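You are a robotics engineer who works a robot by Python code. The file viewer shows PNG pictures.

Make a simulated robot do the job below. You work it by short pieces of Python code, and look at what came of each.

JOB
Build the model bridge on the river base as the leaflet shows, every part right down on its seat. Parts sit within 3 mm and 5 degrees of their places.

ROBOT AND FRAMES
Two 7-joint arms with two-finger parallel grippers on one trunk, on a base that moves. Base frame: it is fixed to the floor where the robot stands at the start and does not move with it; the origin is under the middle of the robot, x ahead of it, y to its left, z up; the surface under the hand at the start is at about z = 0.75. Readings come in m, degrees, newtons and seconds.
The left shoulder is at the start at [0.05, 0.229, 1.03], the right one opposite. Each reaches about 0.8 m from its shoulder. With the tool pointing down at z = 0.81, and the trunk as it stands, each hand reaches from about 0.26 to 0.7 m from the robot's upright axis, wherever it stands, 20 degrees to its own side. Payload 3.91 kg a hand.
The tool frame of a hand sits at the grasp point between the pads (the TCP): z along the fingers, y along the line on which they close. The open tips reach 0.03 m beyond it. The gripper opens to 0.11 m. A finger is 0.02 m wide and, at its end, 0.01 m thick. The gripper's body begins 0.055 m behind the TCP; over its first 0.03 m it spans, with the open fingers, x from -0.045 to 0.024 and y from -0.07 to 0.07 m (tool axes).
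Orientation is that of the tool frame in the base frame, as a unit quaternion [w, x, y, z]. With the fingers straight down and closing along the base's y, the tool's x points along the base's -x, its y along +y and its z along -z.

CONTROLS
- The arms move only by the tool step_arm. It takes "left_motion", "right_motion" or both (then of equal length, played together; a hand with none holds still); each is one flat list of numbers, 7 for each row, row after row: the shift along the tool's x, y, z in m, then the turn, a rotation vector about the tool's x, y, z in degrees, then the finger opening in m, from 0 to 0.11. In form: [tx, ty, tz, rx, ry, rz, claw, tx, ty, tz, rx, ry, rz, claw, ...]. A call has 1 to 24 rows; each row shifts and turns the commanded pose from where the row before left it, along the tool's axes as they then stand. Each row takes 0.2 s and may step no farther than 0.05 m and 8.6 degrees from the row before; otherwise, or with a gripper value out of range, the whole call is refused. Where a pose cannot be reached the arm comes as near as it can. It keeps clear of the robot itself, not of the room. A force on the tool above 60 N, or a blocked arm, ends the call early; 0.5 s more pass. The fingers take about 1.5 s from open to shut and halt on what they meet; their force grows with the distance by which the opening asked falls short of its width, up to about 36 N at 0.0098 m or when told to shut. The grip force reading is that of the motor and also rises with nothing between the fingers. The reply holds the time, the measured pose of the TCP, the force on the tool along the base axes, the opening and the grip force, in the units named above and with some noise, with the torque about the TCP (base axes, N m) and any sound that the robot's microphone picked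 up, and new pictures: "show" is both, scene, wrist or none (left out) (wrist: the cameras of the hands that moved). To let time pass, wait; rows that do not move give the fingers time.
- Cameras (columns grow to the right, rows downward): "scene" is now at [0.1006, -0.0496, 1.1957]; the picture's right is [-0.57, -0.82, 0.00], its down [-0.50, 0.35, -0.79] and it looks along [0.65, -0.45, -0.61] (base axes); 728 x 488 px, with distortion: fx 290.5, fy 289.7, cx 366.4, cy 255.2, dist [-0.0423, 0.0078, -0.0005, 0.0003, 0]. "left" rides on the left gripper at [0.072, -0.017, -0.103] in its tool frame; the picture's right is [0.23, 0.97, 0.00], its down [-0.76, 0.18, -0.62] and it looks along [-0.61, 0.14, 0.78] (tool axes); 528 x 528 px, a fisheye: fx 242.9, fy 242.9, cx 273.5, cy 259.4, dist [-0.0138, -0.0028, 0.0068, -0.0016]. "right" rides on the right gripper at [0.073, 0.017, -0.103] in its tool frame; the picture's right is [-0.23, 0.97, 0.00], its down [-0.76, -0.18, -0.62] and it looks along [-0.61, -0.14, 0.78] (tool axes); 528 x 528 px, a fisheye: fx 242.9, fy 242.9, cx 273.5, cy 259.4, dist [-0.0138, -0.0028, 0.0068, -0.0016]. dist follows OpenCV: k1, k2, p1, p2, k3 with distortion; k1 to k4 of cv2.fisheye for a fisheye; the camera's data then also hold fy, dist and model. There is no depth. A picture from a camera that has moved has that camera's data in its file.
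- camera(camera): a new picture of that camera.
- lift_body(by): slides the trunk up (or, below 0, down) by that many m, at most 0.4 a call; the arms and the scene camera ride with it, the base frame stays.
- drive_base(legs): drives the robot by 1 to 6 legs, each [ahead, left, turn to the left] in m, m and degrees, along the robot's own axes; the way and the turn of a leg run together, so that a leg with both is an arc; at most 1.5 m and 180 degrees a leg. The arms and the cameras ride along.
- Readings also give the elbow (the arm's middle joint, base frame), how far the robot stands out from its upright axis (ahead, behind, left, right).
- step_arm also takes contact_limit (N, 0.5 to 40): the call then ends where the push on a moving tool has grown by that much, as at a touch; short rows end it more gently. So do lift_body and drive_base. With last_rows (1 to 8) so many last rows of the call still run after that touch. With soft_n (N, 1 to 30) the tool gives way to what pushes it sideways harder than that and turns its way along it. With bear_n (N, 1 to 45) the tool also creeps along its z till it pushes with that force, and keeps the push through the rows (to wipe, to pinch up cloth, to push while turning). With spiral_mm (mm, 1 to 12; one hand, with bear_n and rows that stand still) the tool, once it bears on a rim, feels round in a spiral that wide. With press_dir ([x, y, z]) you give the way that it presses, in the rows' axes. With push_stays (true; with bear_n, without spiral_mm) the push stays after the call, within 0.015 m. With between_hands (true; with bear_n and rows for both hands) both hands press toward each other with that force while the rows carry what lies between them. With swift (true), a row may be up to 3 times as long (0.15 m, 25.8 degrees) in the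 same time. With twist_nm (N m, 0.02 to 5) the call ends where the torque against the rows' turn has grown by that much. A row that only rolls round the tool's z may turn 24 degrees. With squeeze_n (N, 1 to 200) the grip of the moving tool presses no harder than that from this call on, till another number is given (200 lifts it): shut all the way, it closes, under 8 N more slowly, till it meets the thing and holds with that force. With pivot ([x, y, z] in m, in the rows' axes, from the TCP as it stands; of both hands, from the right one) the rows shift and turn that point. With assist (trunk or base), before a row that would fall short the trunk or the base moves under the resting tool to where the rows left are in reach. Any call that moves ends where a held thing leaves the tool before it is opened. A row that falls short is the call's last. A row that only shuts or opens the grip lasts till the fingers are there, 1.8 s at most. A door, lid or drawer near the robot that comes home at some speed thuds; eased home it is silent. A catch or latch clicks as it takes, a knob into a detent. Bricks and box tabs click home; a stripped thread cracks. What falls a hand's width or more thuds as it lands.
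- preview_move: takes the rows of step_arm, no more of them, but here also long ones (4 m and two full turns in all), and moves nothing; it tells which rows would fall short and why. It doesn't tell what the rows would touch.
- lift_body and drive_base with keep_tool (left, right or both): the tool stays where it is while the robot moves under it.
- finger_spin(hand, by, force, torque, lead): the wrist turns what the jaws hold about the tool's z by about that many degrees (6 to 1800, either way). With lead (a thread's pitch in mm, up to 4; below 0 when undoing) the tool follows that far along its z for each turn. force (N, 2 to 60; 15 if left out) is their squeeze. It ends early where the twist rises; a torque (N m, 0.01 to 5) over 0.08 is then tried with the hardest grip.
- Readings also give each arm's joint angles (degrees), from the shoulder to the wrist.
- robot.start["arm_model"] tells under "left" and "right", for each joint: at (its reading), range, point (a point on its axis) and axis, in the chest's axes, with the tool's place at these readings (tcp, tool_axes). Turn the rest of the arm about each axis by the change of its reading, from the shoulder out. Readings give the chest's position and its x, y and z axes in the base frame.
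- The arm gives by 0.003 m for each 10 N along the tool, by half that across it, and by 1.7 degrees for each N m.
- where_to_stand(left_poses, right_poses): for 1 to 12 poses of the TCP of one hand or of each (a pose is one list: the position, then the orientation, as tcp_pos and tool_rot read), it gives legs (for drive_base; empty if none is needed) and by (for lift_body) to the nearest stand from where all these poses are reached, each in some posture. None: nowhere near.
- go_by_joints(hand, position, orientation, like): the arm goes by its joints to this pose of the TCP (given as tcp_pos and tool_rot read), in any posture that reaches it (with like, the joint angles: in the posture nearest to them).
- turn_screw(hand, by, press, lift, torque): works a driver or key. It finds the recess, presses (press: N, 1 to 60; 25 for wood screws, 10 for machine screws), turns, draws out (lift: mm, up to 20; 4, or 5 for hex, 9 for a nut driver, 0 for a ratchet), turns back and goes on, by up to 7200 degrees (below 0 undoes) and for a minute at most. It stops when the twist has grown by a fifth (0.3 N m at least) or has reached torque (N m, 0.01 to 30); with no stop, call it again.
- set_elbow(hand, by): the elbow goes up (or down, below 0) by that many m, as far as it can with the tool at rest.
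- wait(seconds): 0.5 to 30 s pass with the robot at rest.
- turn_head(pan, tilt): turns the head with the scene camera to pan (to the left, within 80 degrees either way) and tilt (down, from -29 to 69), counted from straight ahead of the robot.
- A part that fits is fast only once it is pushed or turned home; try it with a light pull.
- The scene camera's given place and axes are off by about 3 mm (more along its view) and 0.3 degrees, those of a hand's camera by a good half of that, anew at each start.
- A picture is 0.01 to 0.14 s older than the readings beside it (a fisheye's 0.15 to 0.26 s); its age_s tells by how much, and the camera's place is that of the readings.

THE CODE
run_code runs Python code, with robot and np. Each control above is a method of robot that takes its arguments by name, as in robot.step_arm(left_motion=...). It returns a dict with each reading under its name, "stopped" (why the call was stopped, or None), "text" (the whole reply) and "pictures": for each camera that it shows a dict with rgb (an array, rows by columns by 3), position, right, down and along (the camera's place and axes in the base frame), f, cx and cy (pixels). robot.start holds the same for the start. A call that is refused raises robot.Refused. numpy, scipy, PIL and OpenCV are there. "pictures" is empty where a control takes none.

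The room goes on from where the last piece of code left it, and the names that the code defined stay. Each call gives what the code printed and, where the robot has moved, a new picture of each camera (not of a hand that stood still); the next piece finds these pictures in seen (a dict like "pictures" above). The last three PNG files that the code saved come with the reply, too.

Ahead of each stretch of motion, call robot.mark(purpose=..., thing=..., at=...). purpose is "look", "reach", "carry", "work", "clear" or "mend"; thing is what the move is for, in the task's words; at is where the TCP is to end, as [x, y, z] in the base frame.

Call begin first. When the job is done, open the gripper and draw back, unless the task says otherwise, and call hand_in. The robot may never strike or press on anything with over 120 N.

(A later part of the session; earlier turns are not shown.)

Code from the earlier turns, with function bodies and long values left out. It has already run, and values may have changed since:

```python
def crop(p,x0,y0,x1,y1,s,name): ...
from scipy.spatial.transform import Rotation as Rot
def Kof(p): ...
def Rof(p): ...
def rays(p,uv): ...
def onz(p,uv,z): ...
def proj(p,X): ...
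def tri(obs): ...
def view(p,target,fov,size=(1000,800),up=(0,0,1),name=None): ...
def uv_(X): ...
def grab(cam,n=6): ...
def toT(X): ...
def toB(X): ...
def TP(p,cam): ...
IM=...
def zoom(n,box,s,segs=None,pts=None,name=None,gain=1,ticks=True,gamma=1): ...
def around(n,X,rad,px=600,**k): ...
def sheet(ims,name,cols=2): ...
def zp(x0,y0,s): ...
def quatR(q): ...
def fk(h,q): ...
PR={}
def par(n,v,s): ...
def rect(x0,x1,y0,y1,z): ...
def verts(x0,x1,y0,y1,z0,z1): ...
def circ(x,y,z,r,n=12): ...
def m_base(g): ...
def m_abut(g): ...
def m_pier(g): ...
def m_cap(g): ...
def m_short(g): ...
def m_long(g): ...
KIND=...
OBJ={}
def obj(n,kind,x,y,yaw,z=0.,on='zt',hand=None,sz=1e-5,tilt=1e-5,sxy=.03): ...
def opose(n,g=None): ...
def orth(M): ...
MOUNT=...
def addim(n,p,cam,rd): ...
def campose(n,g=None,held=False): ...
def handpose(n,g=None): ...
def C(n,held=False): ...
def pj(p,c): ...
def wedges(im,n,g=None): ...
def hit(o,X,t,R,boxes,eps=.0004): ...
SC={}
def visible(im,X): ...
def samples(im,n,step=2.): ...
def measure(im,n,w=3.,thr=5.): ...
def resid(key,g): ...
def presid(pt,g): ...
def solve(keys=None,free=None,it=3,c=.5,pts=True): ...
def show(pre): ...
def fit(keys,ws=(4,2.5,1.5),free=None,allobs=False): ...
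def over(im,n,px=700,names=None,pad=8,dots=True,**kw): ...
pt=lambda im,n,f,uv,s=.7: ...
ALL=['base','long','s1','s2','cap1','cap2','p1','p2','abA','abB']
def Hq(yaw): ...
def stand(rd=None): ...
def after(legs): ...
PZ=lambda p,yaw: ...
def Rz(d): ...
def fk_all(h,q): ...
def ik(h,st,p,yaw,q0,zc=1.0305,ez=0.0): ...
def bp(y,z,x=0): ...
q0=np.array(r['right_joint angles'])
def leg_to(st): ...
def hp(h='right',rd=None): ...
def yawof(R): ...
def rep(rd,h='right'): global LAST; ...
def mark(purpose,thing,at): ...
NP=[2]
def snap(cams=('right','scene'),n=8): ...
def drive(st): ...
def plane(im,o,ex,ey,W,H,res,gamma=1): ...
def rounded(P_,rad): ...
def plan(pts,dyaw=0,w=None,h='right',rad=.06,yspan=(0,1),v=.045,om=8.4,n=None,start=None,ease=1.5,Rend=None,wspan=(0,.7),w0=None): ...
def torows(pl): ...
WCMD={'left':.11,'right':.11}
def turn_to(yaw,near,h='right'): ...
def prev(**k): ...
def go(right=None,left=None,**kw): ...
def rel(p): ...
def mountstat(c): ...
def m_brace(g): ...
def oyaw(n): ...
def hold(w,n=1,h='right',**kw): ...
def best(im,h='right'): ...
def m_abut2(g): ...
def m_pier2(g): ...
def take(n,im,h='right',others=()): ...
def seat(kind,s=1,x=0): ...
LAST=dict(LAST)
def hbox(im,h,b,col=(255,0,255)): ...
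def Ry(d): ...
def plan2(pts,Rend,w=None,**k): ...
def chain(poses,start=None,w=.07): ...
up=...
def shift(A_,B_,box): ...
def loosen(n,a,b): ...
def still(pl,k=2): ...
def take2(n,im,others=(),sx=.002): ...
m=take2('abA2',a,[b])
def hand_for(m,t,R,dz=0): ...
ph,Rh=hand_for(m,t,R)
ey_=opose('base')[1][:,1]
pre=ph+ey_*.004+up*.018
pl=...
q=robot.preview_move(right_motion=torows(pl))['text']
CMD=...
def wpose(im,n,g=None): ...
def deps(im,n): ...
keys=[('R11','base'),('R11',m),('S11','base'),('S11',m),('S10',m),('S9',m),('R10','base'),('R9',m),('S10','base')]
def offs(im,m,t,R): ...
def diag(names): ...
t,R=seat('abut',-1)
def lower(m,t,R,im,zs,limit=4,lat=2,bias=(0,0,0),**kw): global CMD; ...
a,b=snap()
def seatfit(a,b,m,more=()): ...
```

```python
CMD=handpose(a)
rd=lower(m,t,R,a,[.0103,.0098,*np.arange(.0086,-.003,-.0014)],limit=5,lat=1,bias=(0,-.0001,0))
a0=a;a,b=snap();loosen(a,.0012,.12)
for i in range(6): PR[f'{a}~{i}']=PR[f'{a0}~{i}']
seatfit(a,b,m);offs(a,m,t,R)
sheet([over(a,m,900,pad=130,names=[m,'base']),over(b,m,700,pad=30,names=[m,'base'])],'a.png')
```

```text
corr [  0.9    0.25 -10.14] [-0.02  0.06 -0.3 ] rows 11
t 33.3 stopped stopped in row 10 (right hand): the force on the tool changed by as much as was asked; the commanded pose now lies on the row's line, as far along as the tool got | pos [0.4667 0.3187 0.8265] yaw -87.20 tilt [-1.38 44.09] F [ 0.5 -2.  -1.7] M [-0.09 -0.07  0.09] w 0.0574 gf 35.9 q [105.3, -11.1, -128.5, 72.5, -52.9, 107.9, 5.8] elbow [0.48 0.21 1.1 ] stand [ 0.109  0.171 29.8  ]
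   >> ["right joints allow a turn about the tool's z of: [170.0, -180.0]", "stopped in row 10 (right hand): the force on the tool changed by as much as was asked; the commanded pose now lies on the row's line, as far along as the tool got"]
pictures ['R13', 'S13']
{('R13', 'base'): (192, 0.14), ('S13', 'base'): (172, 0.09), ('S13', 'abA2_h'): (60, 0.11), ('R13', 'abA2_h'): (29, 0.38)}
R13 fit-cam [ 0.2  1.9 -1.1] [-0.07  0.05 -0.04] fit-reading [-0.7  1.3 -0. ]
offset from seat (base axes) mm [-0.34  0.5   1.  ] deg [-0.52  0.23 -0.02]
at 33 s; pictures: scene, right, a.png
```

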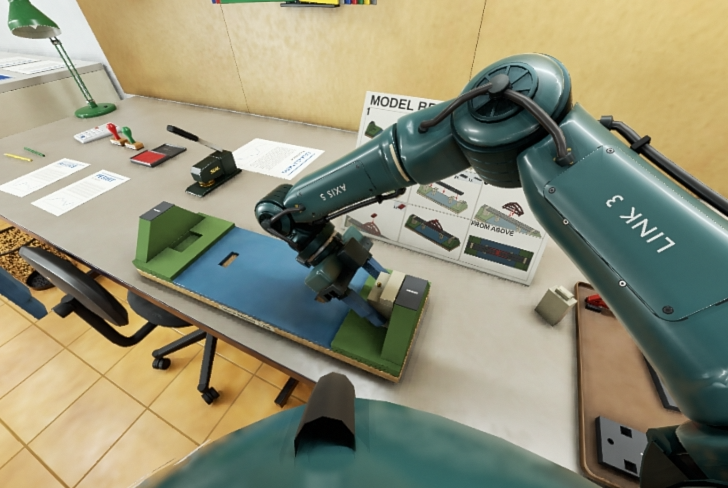

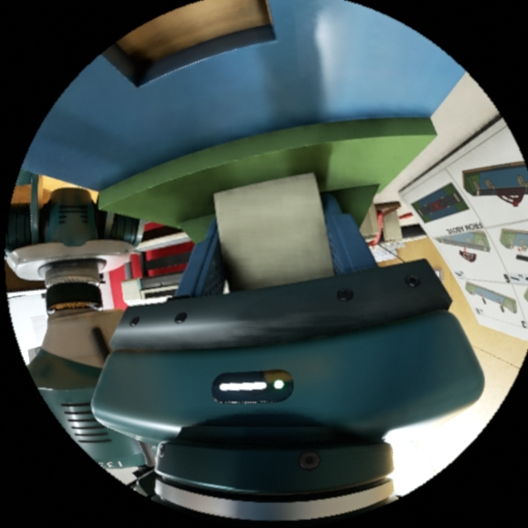

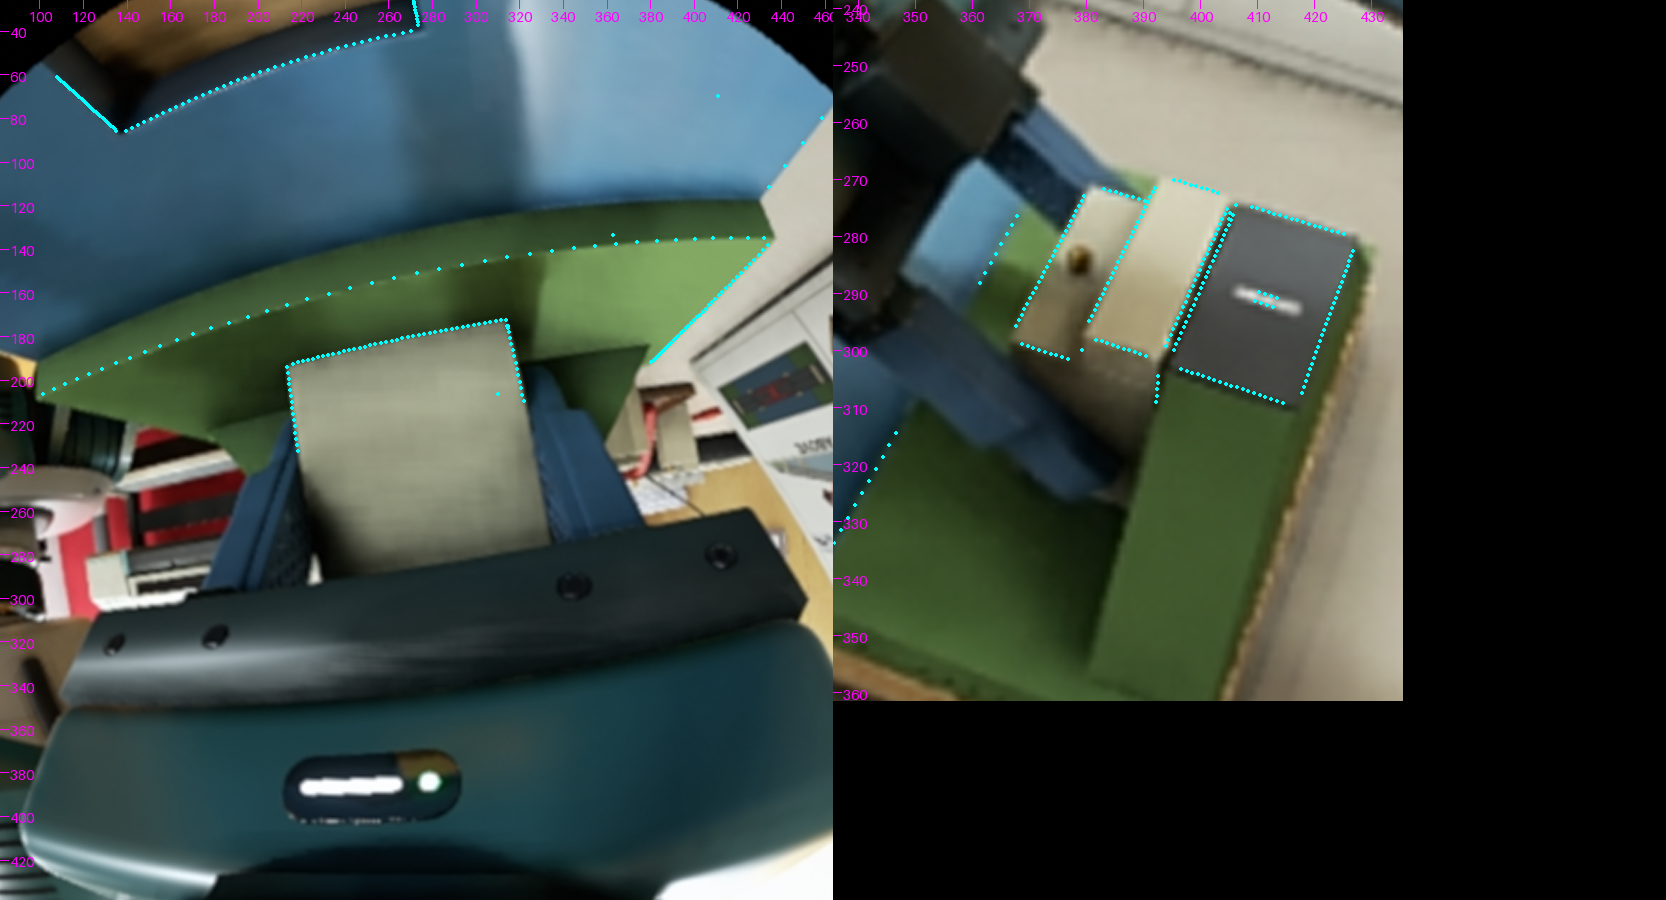

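```python
def release(m,im,name,on=None):
    t,R=wpose(im,m);obj(name,OBJ[m]['kind'],t[0],t[1],yawof(R),z=t[2]-PR['zt'],on='zt',sz=.003,tilt=np.radians(1),sxy=.003)
    ALL.remove(m);ALL.append(name)
def opened(pl,w): return (pl[0],[(*pl[0],w)]+pl[1])
CMD=handpose(a);release(m,a,'AR')
tB=opose('abB')[0];tg=np.array([tB[0],tB[1],.821])
pl1=opened(plan2([CMD[0]+[0,.022,.085]],CMD[1]@Ry(12),w=.082,start=CMD,v=.03,ease=1.5,yspan=(.4,1)),.082)
c1=pl1[1][-1][:2]
pl2=plan2([[.56,.1,.945],[tg[0],tg[1],.935],tg],Rz(oyaw('abB')-90),w=.082,dyaw=-78,start=c1,rad=[.1,.04],yspan=(0,.75),ease=2.5)
print(len(pl1[1]),len(pl2[1]))
print(robot.preview_move(right_motion=torows(pl1)+torows(pl2))['text'] if len(pl1[1])+len(pl2[1])<=24 else robot.preview_move(right_motion=torows((CMD,pl1[1][::2]+pl2[1])))['text'])
```

```text
6 21
every row is in reach
at 33 s; pictures: scene
```

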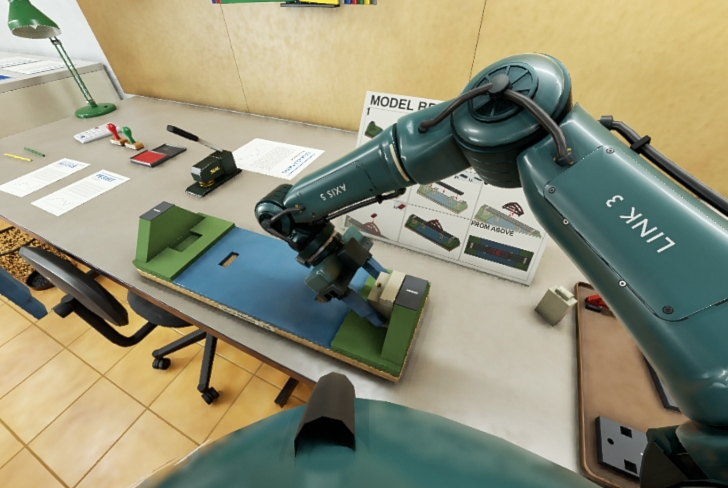

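```python
mark('clear','first abutment',c1[0]);rd=go(right=pl1)
assert not rd['stopped']
mark('reach','second abutment',tg);rd=go(right=pl2);CMD=pl2[1][-1][:2]
assert not rd['stopped']
hold(0)
a,b=snap();loosen(a,.001,.1)
m=take('abB',a,others=[b])
keys=[(a,m),(a,'brace'),(b,'base'),(b,'AR')]
fit(keys,(3,2),free=lambda n:n.startswith((m,a+'~','AR')));fit(keys,(1.5,1.2),allobs=True)
for p_ in (('scene','right'),('zt','base',m),'AR'): show(p_)
diag([a]);print(CMD[0],handpose(a)[0]);offs(b,'AR',*seat('abut',-1))
sheet([over(a,m,700,pad=20),over(b,'AR',700,pad=20)],'a.png')
```

```text
t 35.3 stopped None | pos [0.4662 0.3399 0.915 ] yaw -87.40 tilt [-0.74 35.18] F [-0.7 -0.6 -0.4] M [ 0.02 -0.01  0.01] w 0.0815 gf 0.0 q [116.5, -4.8, -118.7, 76.9, -50.4, 107.2, 5.8] elbow [0.49 0.17 1.16] stand [ 0.109  0.171 29.8  ]
   >> ["right joints allow a turn about the tool's z of: [120.0, -180.0]"]
t 39.8 stopped None | pos [ 0.7369 -0.1711  0.8166] yaw -166.27 tilt [ 0.24 -0.39] F [-0.3  0.3  0.6] M [-0.01 -0.02  0.01] w 0.0815 gf 0.0 q [122.9, 87.3, -129.2, 78.2, -86.8, 84.1, 6.4] elbow [ 0.45 -0.26  1.04] stand [ 0.109  0.171 29.8  ]
   >> ["right joints allow a turn about the tool's z of: [160.0, -170.0]"]
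t 41.0 stopped None | pos [ 0.7376 -0.1703  0.8188] yaw -166.38 tilt [ 0.02 -0.26] F [-0.   0.1  0.4] M [-0.01  0.02 -0.03] w 0.0579 gf 35.5 q [122.9, 87.3, -129.0, 78.3, -87.0, 84.3, 6.5] elbow [ 0.45 -0.26  1.04] stand [ 0.109  0.171 29.8  ]
   >> ["right joints allow a turn about the tool's z of: [160.0, -170.0]"]
pictures ['R14', 'S14']
{('R14', 'abB_h'): (216, 0.19), ('R14', 'brace'): (133, 0.26), ('S14', 'base'): (295, 0.06), ('S14', 'AR'): (69, 0.08)}
{('R14', 'abB_h'): (212, 0.17), ('R14', 'brace'): (133, 0.15), ('S14', 'base'): (295, 0.07), ('S14', 'AR'): (69, 0.07)}
scene0=3.1(0.6)  scene1=0.8(0.6)  scene2=-8.3(0.7)  scene3=0.27(0.05)  scene4=-0.28(0.06)  scene5=0.34(0.04)  right0=-0.9(0.2)  right1=2.3(0.3)  right2=-4.9(0.5)  right3=-0.14(0.05)  right4=0.09(0.06)  right5=-0.16(0.05)
zt=750.4(0.5)  ztray=3.7(0.8)  base.x=458.4(0.4)  base.y=527.8(0.5)  base.yaw=1.99(0.05)  abB_h.x=-3.0(0.3)  abB_h.y=-0.0(0.2)  abB_h.z=-67.7(0.5)  abB_h.yaw=89.90(0.21)  abB_h.rx=-0.25(0.16)  abB_h.ry=-0.13(0.17)
AR.x=465.5(1.6)  AR.y=303.9(1.0)  AR.z=30.2(1.8)  AR.yaw=-177.85(0.55)  AR.rx=-0.17(0.55)  AR.ry=-0.05(0.50)
R14 fit-cam [ 0.3 -0.3 -0.5] [-0.   -0.   -0.01] fit-reading [-2.5  0.2 -0.7]
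[ 0.7382 -0.1695  0.821 ] [ 0.7351 -0.1701  0.8181]
offset from seat (base axes) mm [-0.66  1.07 -0.13] deg [0.17 0.05 0.16]
at 41 s; pictures: scene, right, a.png
```

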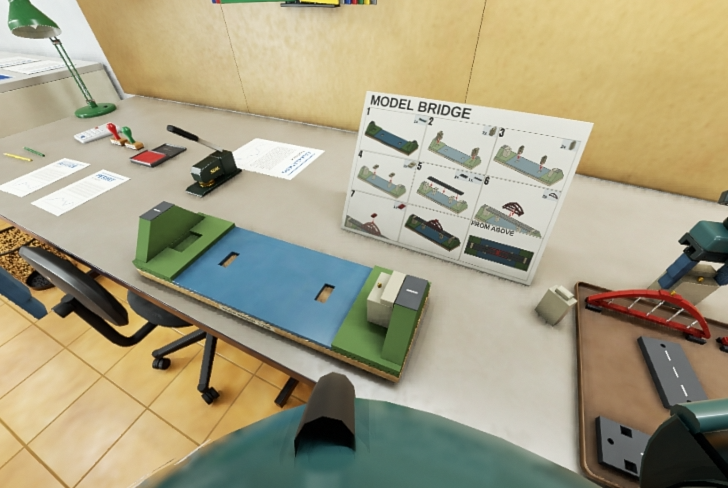

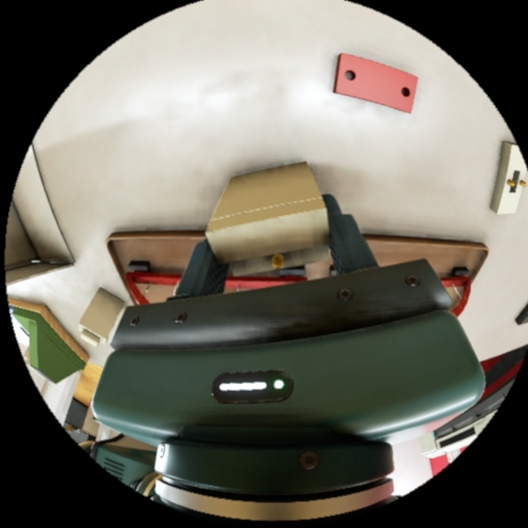

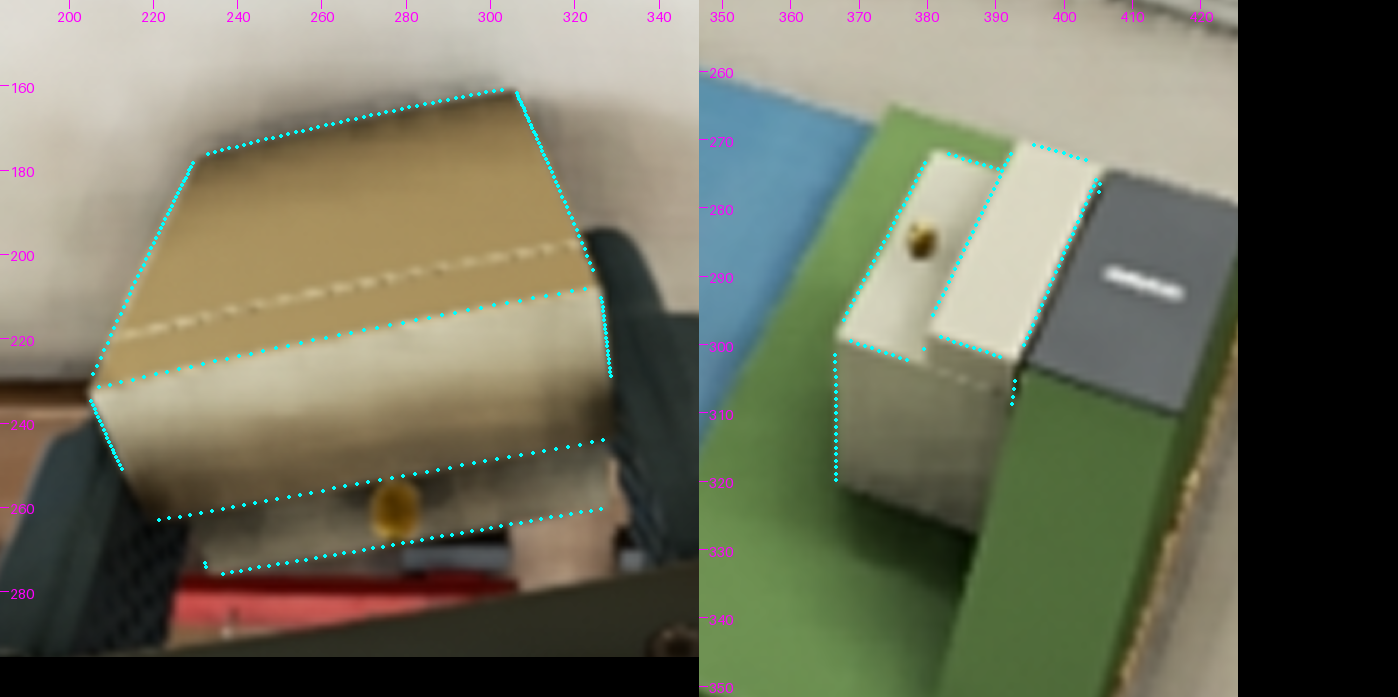

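```python
print('floor stand',onz(C('L0'),[(470,80),(455,65)],0.02),'left elbow',toT(LAST['left_elbow']),Rz(-stand()[2])@(toT(LAST['left_elbow'])-[*stand()[:2],0]))
t,R=seat('abut',1);ph,Rh=hand_for(m,t,R);print(ph,yawof(Rh))
SL=[.09,.45,22]
def before_drive(p,st):
    s=stand();return Rz(s[2]-st[2])@(np.array(p)-[st[0],st[1],0])+[s[0],s[1],0],s[2]-st[2]
for k,(p,y) in dict(pockL=(ph,-88),pockLup=(ph+up*.1,-88),p2=([.352,-.057,.81],-95),p2up=([.352,-.057,.9],-95),p1=([.601,.046,.81],-127),slotR=(bp(-.11,.83),-88),slotL=(bp(.11,.83),-88)).items():
    q,e,el=ik('right',SL,p,y,q0);print(f'{k:7s}',q.round(0),round(e,1),el.round(2))
CMD=handpose(a)
pb,dy=before_drive([.462,.66,.945],SL);print(pb,dy)
pl=plan2([[CMD[0][0],CMD[0][1],.945],[.55,.05,.948],pb],Rz(yawof(Rh)+dy),dyaw=86,start=CMD,rad=[.04,.15],yspan=(.15,.9),v=.04,ease=3)
print(len(pl[1]),robot.preview_move(right_motion=torows(pl))['text'])
```

```text
floor stand [[-0.7864  0.6486  0.02  ]
 [-0.71    0.56    0.02  ]] left elbow [-0.1292  0.6522  1.0329] [0.0327 0.5354 1.0329]
[0.4509 0.7494 0.8484] -87.9087384544437
pockL   [ 90. -13. -88.  62. -91.  91.   5.] 0.0 [0.47 0.45 1.03]
pockLup [  90.  -17.  -65.   58. -104.  111.    2.] 0.0 [0.45 0.47 1.04]
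p2      [ 81. 147. -96. 120. -89.  77. -91.] 0.0 [ 0.06 -0.01  1.07]
p2up    [ 91. 147. -78. 119. -85. 102. -90.] 0.0 [ 0.06 -0.01  1.03]
p1      [ 61.  99. -71.  97. -87.  80. -33.] 0.0 [ 0.32 -0.04  1.05]
slotR   [ 90.  52. -93. 131. -91.  88.   9.] 0.0 [0.5  0.12 1.03]
slotL   [ 90.   9. -92.  94. -90.  88.  14.] 0.0 [0.52 0.34 1.03]
[0.4486 0.4299 0.945 ] 7.800000000000001
23 every row is in reach
at 41 s; pictures: scene
```

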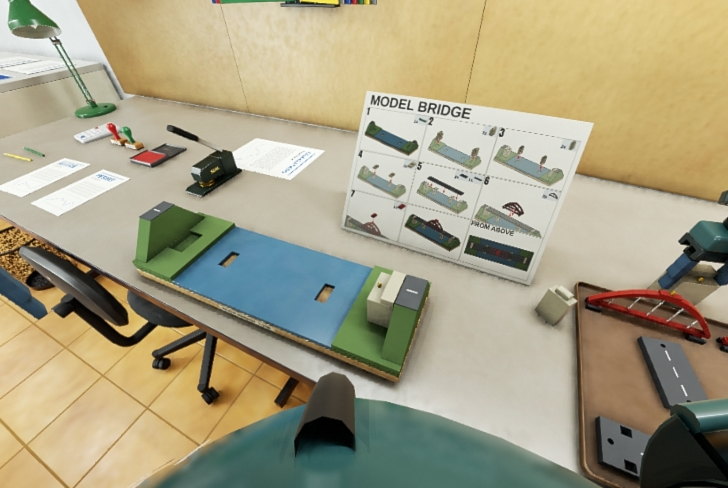

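```python
SL=[.09,.49,13]
pb,dy=before_drive([.462,.68,.945],SL);print(pb,dy)
pl=plan2([[CMD[0][0],CMD[0][1],.945],[.55,.05,.948],pb],Rz(yawof(Rh)+dy),dyaw=95,start=CMD,rad=[.04,.15],yspan=(.15,.92),v=.04,ease=3)
q=robot.preview_move(right_motion=torows(pl))['text'];print(len(pl[1]),q);assert 'every row' in q
mark('carry','second abutment',ph)
rd=go(right=pl);assert not rd['stopped']
drive(SL);assert not LAST['stopped']
def campose_now():
    p=TP(robot.camera(camera='right')['pictures']['right'],'right');R=Rof(p)@MOUNT['right'][1].T;t=p['position']-R@MOUNT['right'][0];t2,R2_=hp()
    return .65*t+.35*t2,orth(.7*R+.3*R2_)
CMD=campose_now();print(CMD[0])
pre=ph-ey_*.005+up*.018
pl=still(plan2([[*(ph-ey_*.012)[:2],.94],pre],Rh,rad=.04,yspan=(0,.6),start=CMD,v=.03,ease=3))
q=robot.preview_move(right_motion=torows(pl))['text'];print(len(pl[1]),q);assert 'every row' in q
rd=go(right=pl);CMD=pl[1][-1][:2];assert not rd['stopped']
a,b=snap();loosen(a,.0012,.12)
sheet([over(a,m,750,pad=70,names=[m,'base']),over(b,m,700,pad=30,names=[m,'base'])],'a.png')
```

```text
[0.4097 0.4607 0.945 ] 16.8
24 every row is in reach
t 46.2 stopped None | pos [0.4132 0.4659 0.9457] yaw -71.41 tilt [-0.11  0.02] F [ 0.2 -0.2 -0.6] M [ 0.   -0.01 -0.01] w 0.0579 gf 36.3 q [112.4, -4.3, -97.6, 77.2, -66.3, 86.4, 0.7] elbow [0.5  0.18 1.15] stand [ 0.109  0.171 29.8  ]
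   >> ["right joints allow a turn about the tool's z of: [200.0, -170.0]"]
t 49.5 stopped None | pos [0.468  0.6818 0.9464] yaw -87.93 tilt [-0.04 -0.11] F [ 0.2 -0.3 -1.2] M [-0.04  0.   -0.04] w 0.0579 gf 36.0 q [112.4, -4.2, -97.5, 77.2, -66.3, 86.5, 0.7] elbow [0.46 0.38 1.15] stand [ 0.094  0.484 13.7  ]
[0.4674 0.681  0.9472]
10 every row is in reach
t 51.5 stopped None | pos [0.4521 0.7444 0.867 ] yaw -88.04 tilt [-0.01 -0.36] F [ 1.2  0.3 -0.8] M [ 0.   -0.01 -0.01] w 0.0579 gf 35.6 q [103.7, -17.0, -102.6, 64.8, -70.8, 80.6, 0.3] elbow [0.45 0.44 1.1 ] stand [ 0.094  0.484 13.7  ]
   >> ["right joints allow a turn about the tool's z of: [180.0, -170.0]"]
pictures ['R15', 'S15']
at 52 s; pictures: scene, right, left, a.png
```

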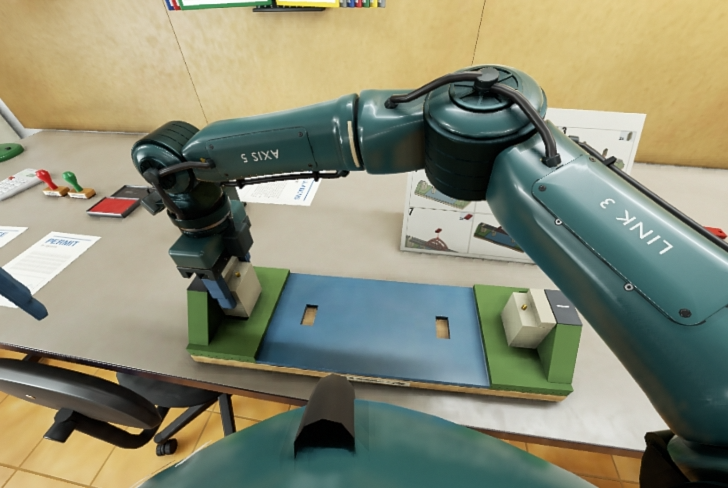

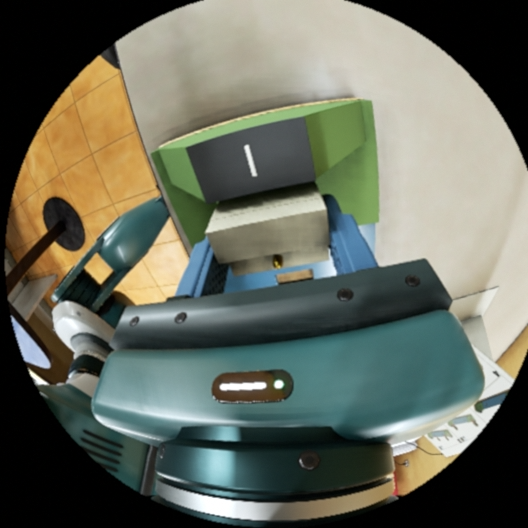

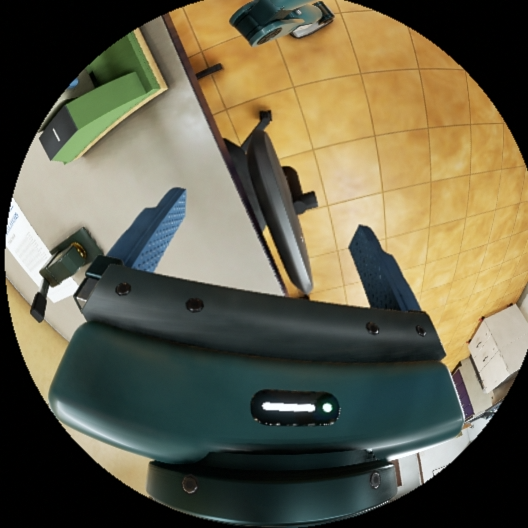

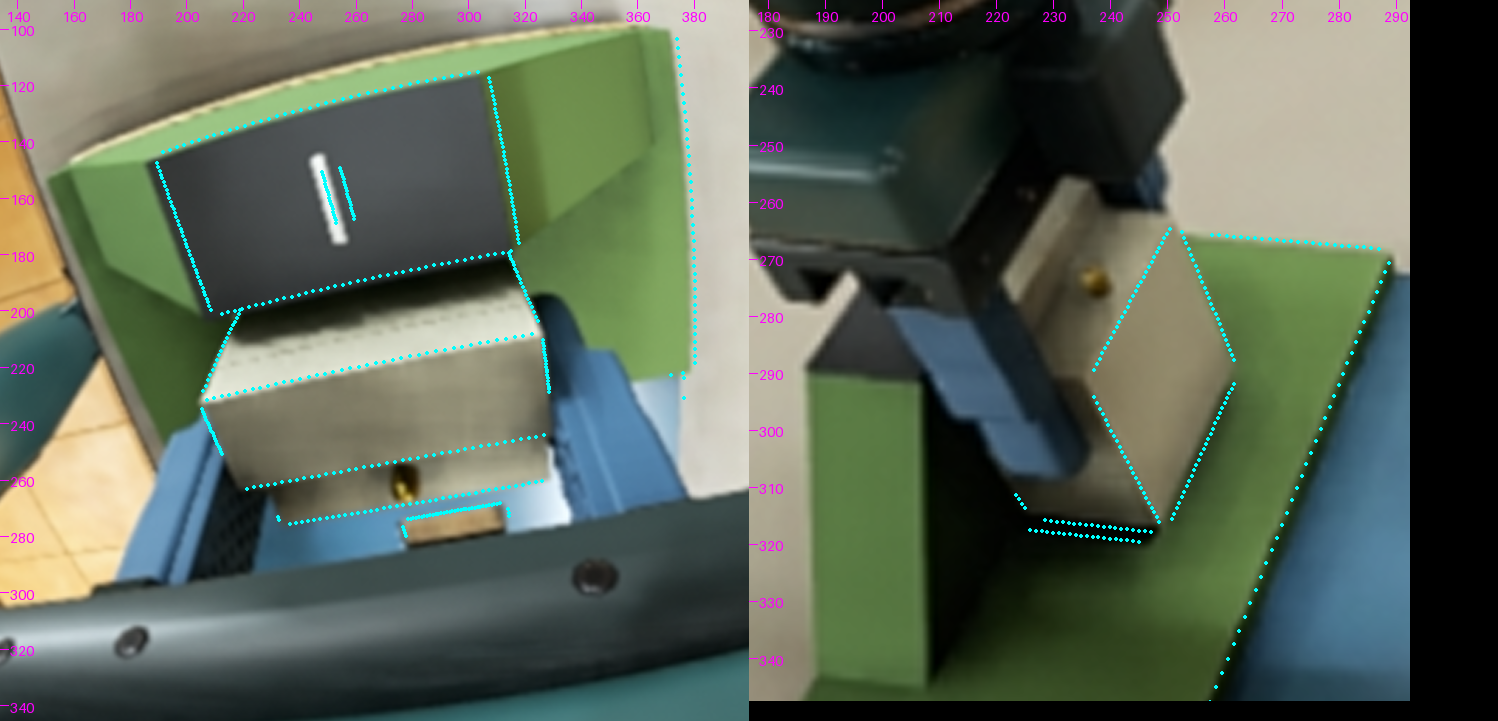

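```python
_vis=visible
def visible(im,X):
    ok=_vis(im,X);p=IM[im]
    if p['cam']=='scene' and 'sh' in p:
        o=campose(im)[0];d=X-o;d/=np.linalg.norm(d,axis=1)[:,None];el=p['hands']['right'][3]
        for f in np.linspace(0,1,10):
            cc=p['sh']+(el-p['sh'])*f-o;ok&=np.linalg.norm(cc-(d@cc)[:,None]*d,axis=1)>.062
    return ok
def snap(cams=('right','scene'),n=8):
    NP[0]+=1;out=[]
    for c in cams:
        nm=c[0].upper()+str(NP[0]);addim(nm,grab(c,n if c!='scene' else 3),c,LAST);SC[nm]=list(ALL);out.append(nm);IM[nm]['sh']=rel([.05,-.229,LAST['chest position'][2]])
        if c=='scene': loosen(nm,.0008,.08)
        else: loosen(nm,.0012,.12)
    print('pictures',out);return out
IM[b]['sh']=rel([.05,-.229,1.03]);loosen(b,.0008,.08)
PR[a+'~0']=.0013
seatfit(a,b,m)
fit([(a,'base'),(b,'base'),(b,m),(a,m),(b,'AR')],(1.5,1.2),allobs=True)
for p_ in ('B_',('scene','right'),('zt','base',m),'AR',b): show(p_)
diag([a]);print(CMD[0],handpose(a)[0]);offs(b,'AR',*seat('abut',-1));t,R=seat('abut',1);offs(a,m,t,R)
sheet([over(a,m,750,pad=70,names=[m,'base']),over(b,m,700,pad=30,names=[m,'base'])],'a.png')
```

```text
{('R15', 'base'): (196, 0.22), ('S15', 'base'): (219, 0.1), ('S15', 'abB_h'): (60, 0.41), ('R15', 'abB_h'): (146, 0.24)}
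R15 fit-cam [ 2.   0.7 -0.3] [-0.07  0.02 -0.03] fit-reading [ 0.1 -1.5 -1.3]
{('R15', 'base'): (195, 0.19), ('S15', 'base'): (227, 0.09), ('S15', 'abB_h'): (60, 0.31), ('R15', 'abB_h'): (150, 0.23), ('S15', 'AR'): (44, 0.19)}
B_L=278.3(0.3)  B_W=88.7(0.1)  B_hb=40.9(0.3)  B_hr=30.9(0.3)  B_yb=169.7(0.2)  B_yr=245.8(0.3)  B_hm=110.2(0.3)  B_wr=28.5(0.1)  B_pw=29.3(0.1)  B_p0=204.3(0.3)  B_sl=20.3(0.0)  B_sy=109.8(0.2)  B_sw=10.3(0.1)  B_lw=1.5(0.1)
scene0=3.5(0.5)  scene1=0.9(0.6)  scene2=-8.3(0.7)  scene3=0.28(0.05)  scene4=-0.33(0.05)  scene5=0.31(0.04)  right0=-0.9(0.2)  right1=2.2(0.3)  right2=-4.9(0.5)  right3=-0.16(0.05)  right4=0.10(0.05)  right5=-0.18(0.05)
zt=750.5(0.5)  ztray=3.6(0.8)  base.x=458.1(0.4)  base.y=527.8(0.4)  base.yaw=2.03(0.05)  abB_h.x=-3.3(0.3)  abB_h.y=0.0(0.2)  abB_h.z=-67.4(0.5)  abB_h.yaw=89.90(0.18)  abB_h.rx=-0.09(0.15)  abB_h.ry=-0.18(0.15)
AR.x=465.6(0.6)  AR.y=303.8(0.6)  AR.z=29.9(0.6)  AR.yaw=-177.79(0.40)  AR.rx=-0.08(0.41)  AR.ry=-0.05(0.41)
S15~0=0.6(0.5)  S15~1=-0.3(0.6)  S15~2=-0.2(0.5)  S15~3=-0.03(0.05)  S15~4=-0.03(0.06)  S15~5=-0.00(0.05)
R15 fit-cam [ 1.5  0.7 -0.2] [-0.06  0.03 -0.02] fit-reading [-0.4 -1.4 -1.2]
[0.4511 0.7444 0.8664] [0.4517 0.743  0.8658]
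offset from seat (base axes) mm [-0.51  1.   -0.44] deg [0.08 0.05 0.17]
offset from seat (base axes) mm [ 1.24 -5.92 17.6 ] deg [ 0.35 -0.16 -0.02]
at 52 s; pictures: a.png
```

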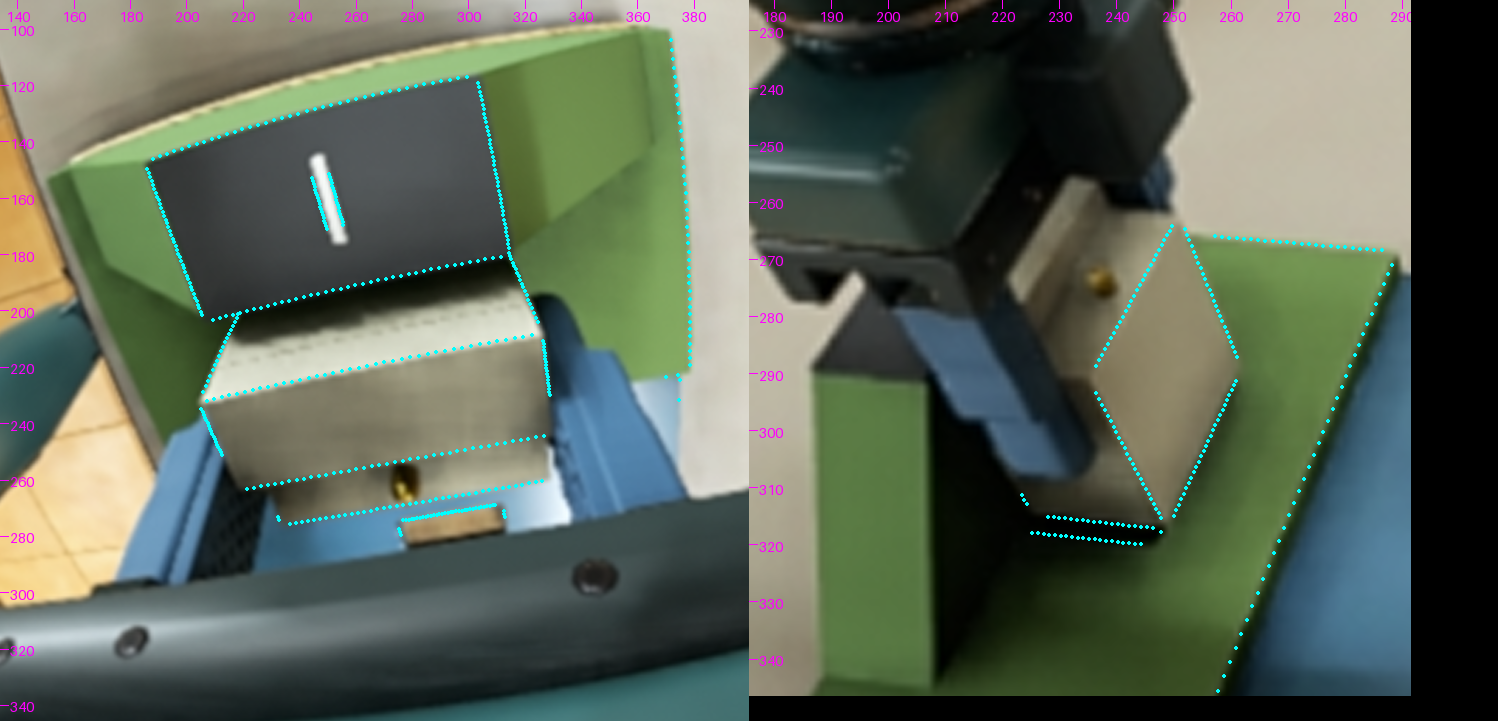

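```python
rd=lower(m,t,R,a,[.0168,.0155,*np.arange(.014,-.003,-.0016)],limit=5,bias=(0,-.0002,0))
def check(m,t,R,more=(),pad=70):
    global a,b
    a0=a;a,b=snap()
    for i in range(6): PR[f'{a}~{i}']=PR[f'{a0}~{i}']*.7;PR[f'{b}~{i}']=PR[f'S{a0[1:]}~{i}']*.7
    seatfit(a,b,m,[(i,o) for i in (a,b) for o in more]);d=offs(a,m,t,R)
    sheet([over(a,m,800,pad=pad,names=[m,'base',*more]),over(b,m,700,pad=30,names=[m,'base',*more])],'a.png');return d
check(m,t,R);
```

```text
corr [ -1.27   6.1  -17.58] [-0.36  0.15  0.02] rows 13
t 54.8 stopped stopped in row 13 (right hand): the force on the tool changed by as much as was asked; the commanded pose now lies on the row's line, as far along as the tool got | pos [0.4501 0.7518 0.8487] yaw -87.82 tilt [0.15 0.43] F [ 0.5 -0.  -0.1] M [ 0.01 -0.01  0.01] w 0.0579 gf 35.9 q [101.6, -19.2, -104.0, 62.0, -71.4, 80.2, -0.5] elbow [0.44 0.46 1.08] stand [ 0.094  0.484 13.7  ]
   >> ["right joints allow a turn about the tool's z of: [170.0, -170.0]", "stopped in row 13 (right hand): the force on the tool changed by as much as was asked; the commanded pose now lies on the row's line, as far along as the tool got"]
pictures ['R16', 'S16']
{('R16', 'base'): (200, 0.21), ('S16', 'base'): (224, 0.09), ('S16', 'abB_h'): (33, 0.09), ('R16', 'abB_h'): (128, 0.17)}
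R16 fit-cam [ 1.1 -1.8 -1.3] [-0.03 -0.07 -0.01] fit-reading [-0.2 -2.4 -0.9]
offset from seat (base axes) mm [-0.47 -0.44 -0.48] deg [-0.45  0.01  0.05]
at 55 s; pictures: scene, right, a.png
```

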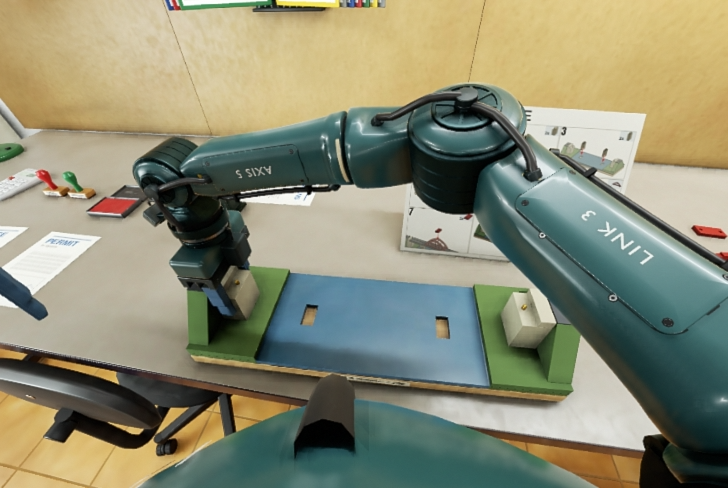

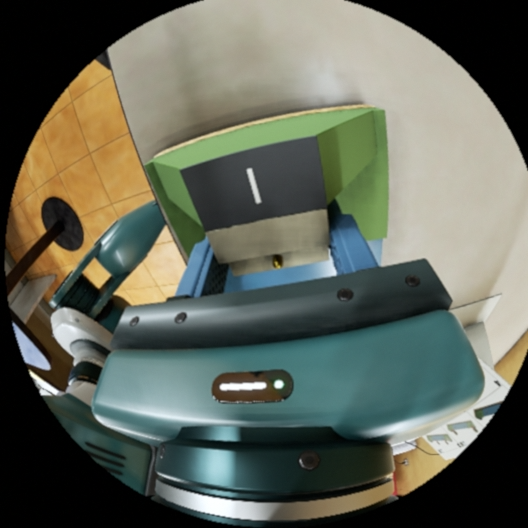

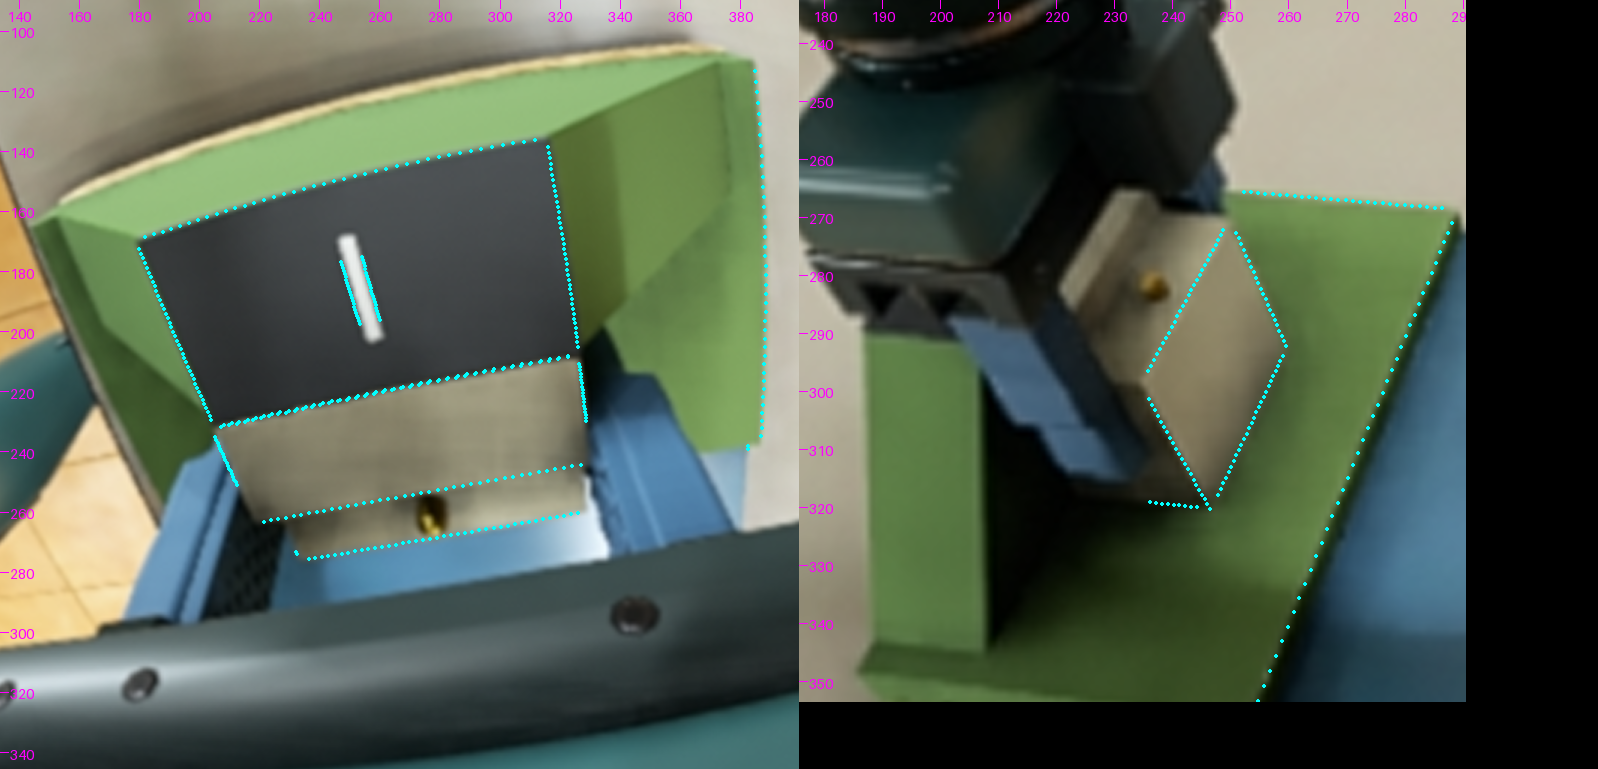

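```python
def sync(im,k=.3):
    global CMD
    p,Rm=handpose(im);e=Rot.from_matrix(Rm@CMD[1].T).as_rotvec();print('cmd-vs-seen',((p-CMD[0])*1000).round(1),np.degrees(e).round(2))
    CMD=(p,Rot.from_rotvec(e*k).as_matrix()@CMD[1])
def run(pl,purpose,thing,at=None,**kw):
    global CMD
    q=robot.preview_move(right_motion=torows(pl))['text'];assert 'every row' in q,q
    mark(purpose,thing,pl[1][-1][0] if at is None else at);rd=go(right=pl,**kw);CMD=pl[1][-1][:2];assert not rd['stopped'];return rd
def dyto(yaw,near): d=yaw-yawof(CMD[1]);return d-360*np.round((d-near)/360)
def mv(pts,yaw,near=0,**k):
    return plan2(pts,Rz(yaw),dyaw=dyto(yaw,near),start=CMD,**k)
sync(a,.5);release(m,a,'AL')
run(opened(plan2([CMD[0]+[0,0,.045],CMD[0]+[0,-.04,.07]],CMD[1],w=.078,start=CMD,v=.035,ease=1,rad=.03),.078),'clear','second abutment')
tP=opose('p2')[0];tg=np.array([tP[0],tP[1],.815])
pl=mv([[.47,.3,.925],[.44,.07,.915],[tg[0],tg[1],.90],tg],oyaw('p2')+90,-97,w=.064,rad=[.15,.1,.035],yspan=(.25,.86),v=.048,ease=2.5);print(len(pl[1]))
run(pl,'reach','first pier')
hold(0)
a,b=snap()
m=take('p2',a,others=[b])
sheet([over(a,m,700,pad=30),over(b,'AL',700,pad=20)],'a.png')
```

```text
cmd-vs-seen [ 0.2 -1.1  1. ] [-0.26 -0.12  0.07]
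t 56.4 stopped None | pos [0.4488 0.7104 0.9196] yaw -87.82 tilt [0.22 0.29] F [ 0.1 -0.6 -0.7] M [-0.04  0.   -0.02] w 0.0776 gf 0.1 q [109.5, -10.3, -98.3, 73.4, -68.0, 85.0, 2.5] elbow [0.45 0.41 1.13] stand [ 0.094  0.484 13.7  ]
   >> ["right joints allow a turn about the tool's z of: [180.0, -170.0]"]
22
t 61.2 stopped None | pos [ 0.3473 -0.0557  0.8144] yaw 175.25 tilt [-0.17 -0.19] F [-0.3 -0.2  0.5] M [-0.01 -0.02  0.  ] w 0.0639 gf 0.0 q [89.0, 134.5, -94.8, 114.6, -91.6, 84.6, -1.6] elbow [ 0.05 -0.    1.03] stand [ 0.094  0.484 13.7  ]
   >> ["right joints allow a turn about the tool's z of: [170.0, -170.0]"]
t 62.4 stopped None | pos [ 0.3473 -0.0556  0.8147] yaw 175.25 tilt [-0.21 -0.09] F [-0.4 -1.1  0.4] M [-0.02  0.01  0.02] w 0.0388 gf 35.8 q [89.0, 134.5, -94.8, 114.7, -91.6, 84.6, -1.6] elbow [ 0.05 -0.    1.03] stand [ 0.094  0.484 13.7  ]
   >> ["right joints allow a turn about the tool's z of: [170.0, -170.0]"]
pictures ['R17', 'S17']
at 62 s; pictures: scene, right, a.png
```

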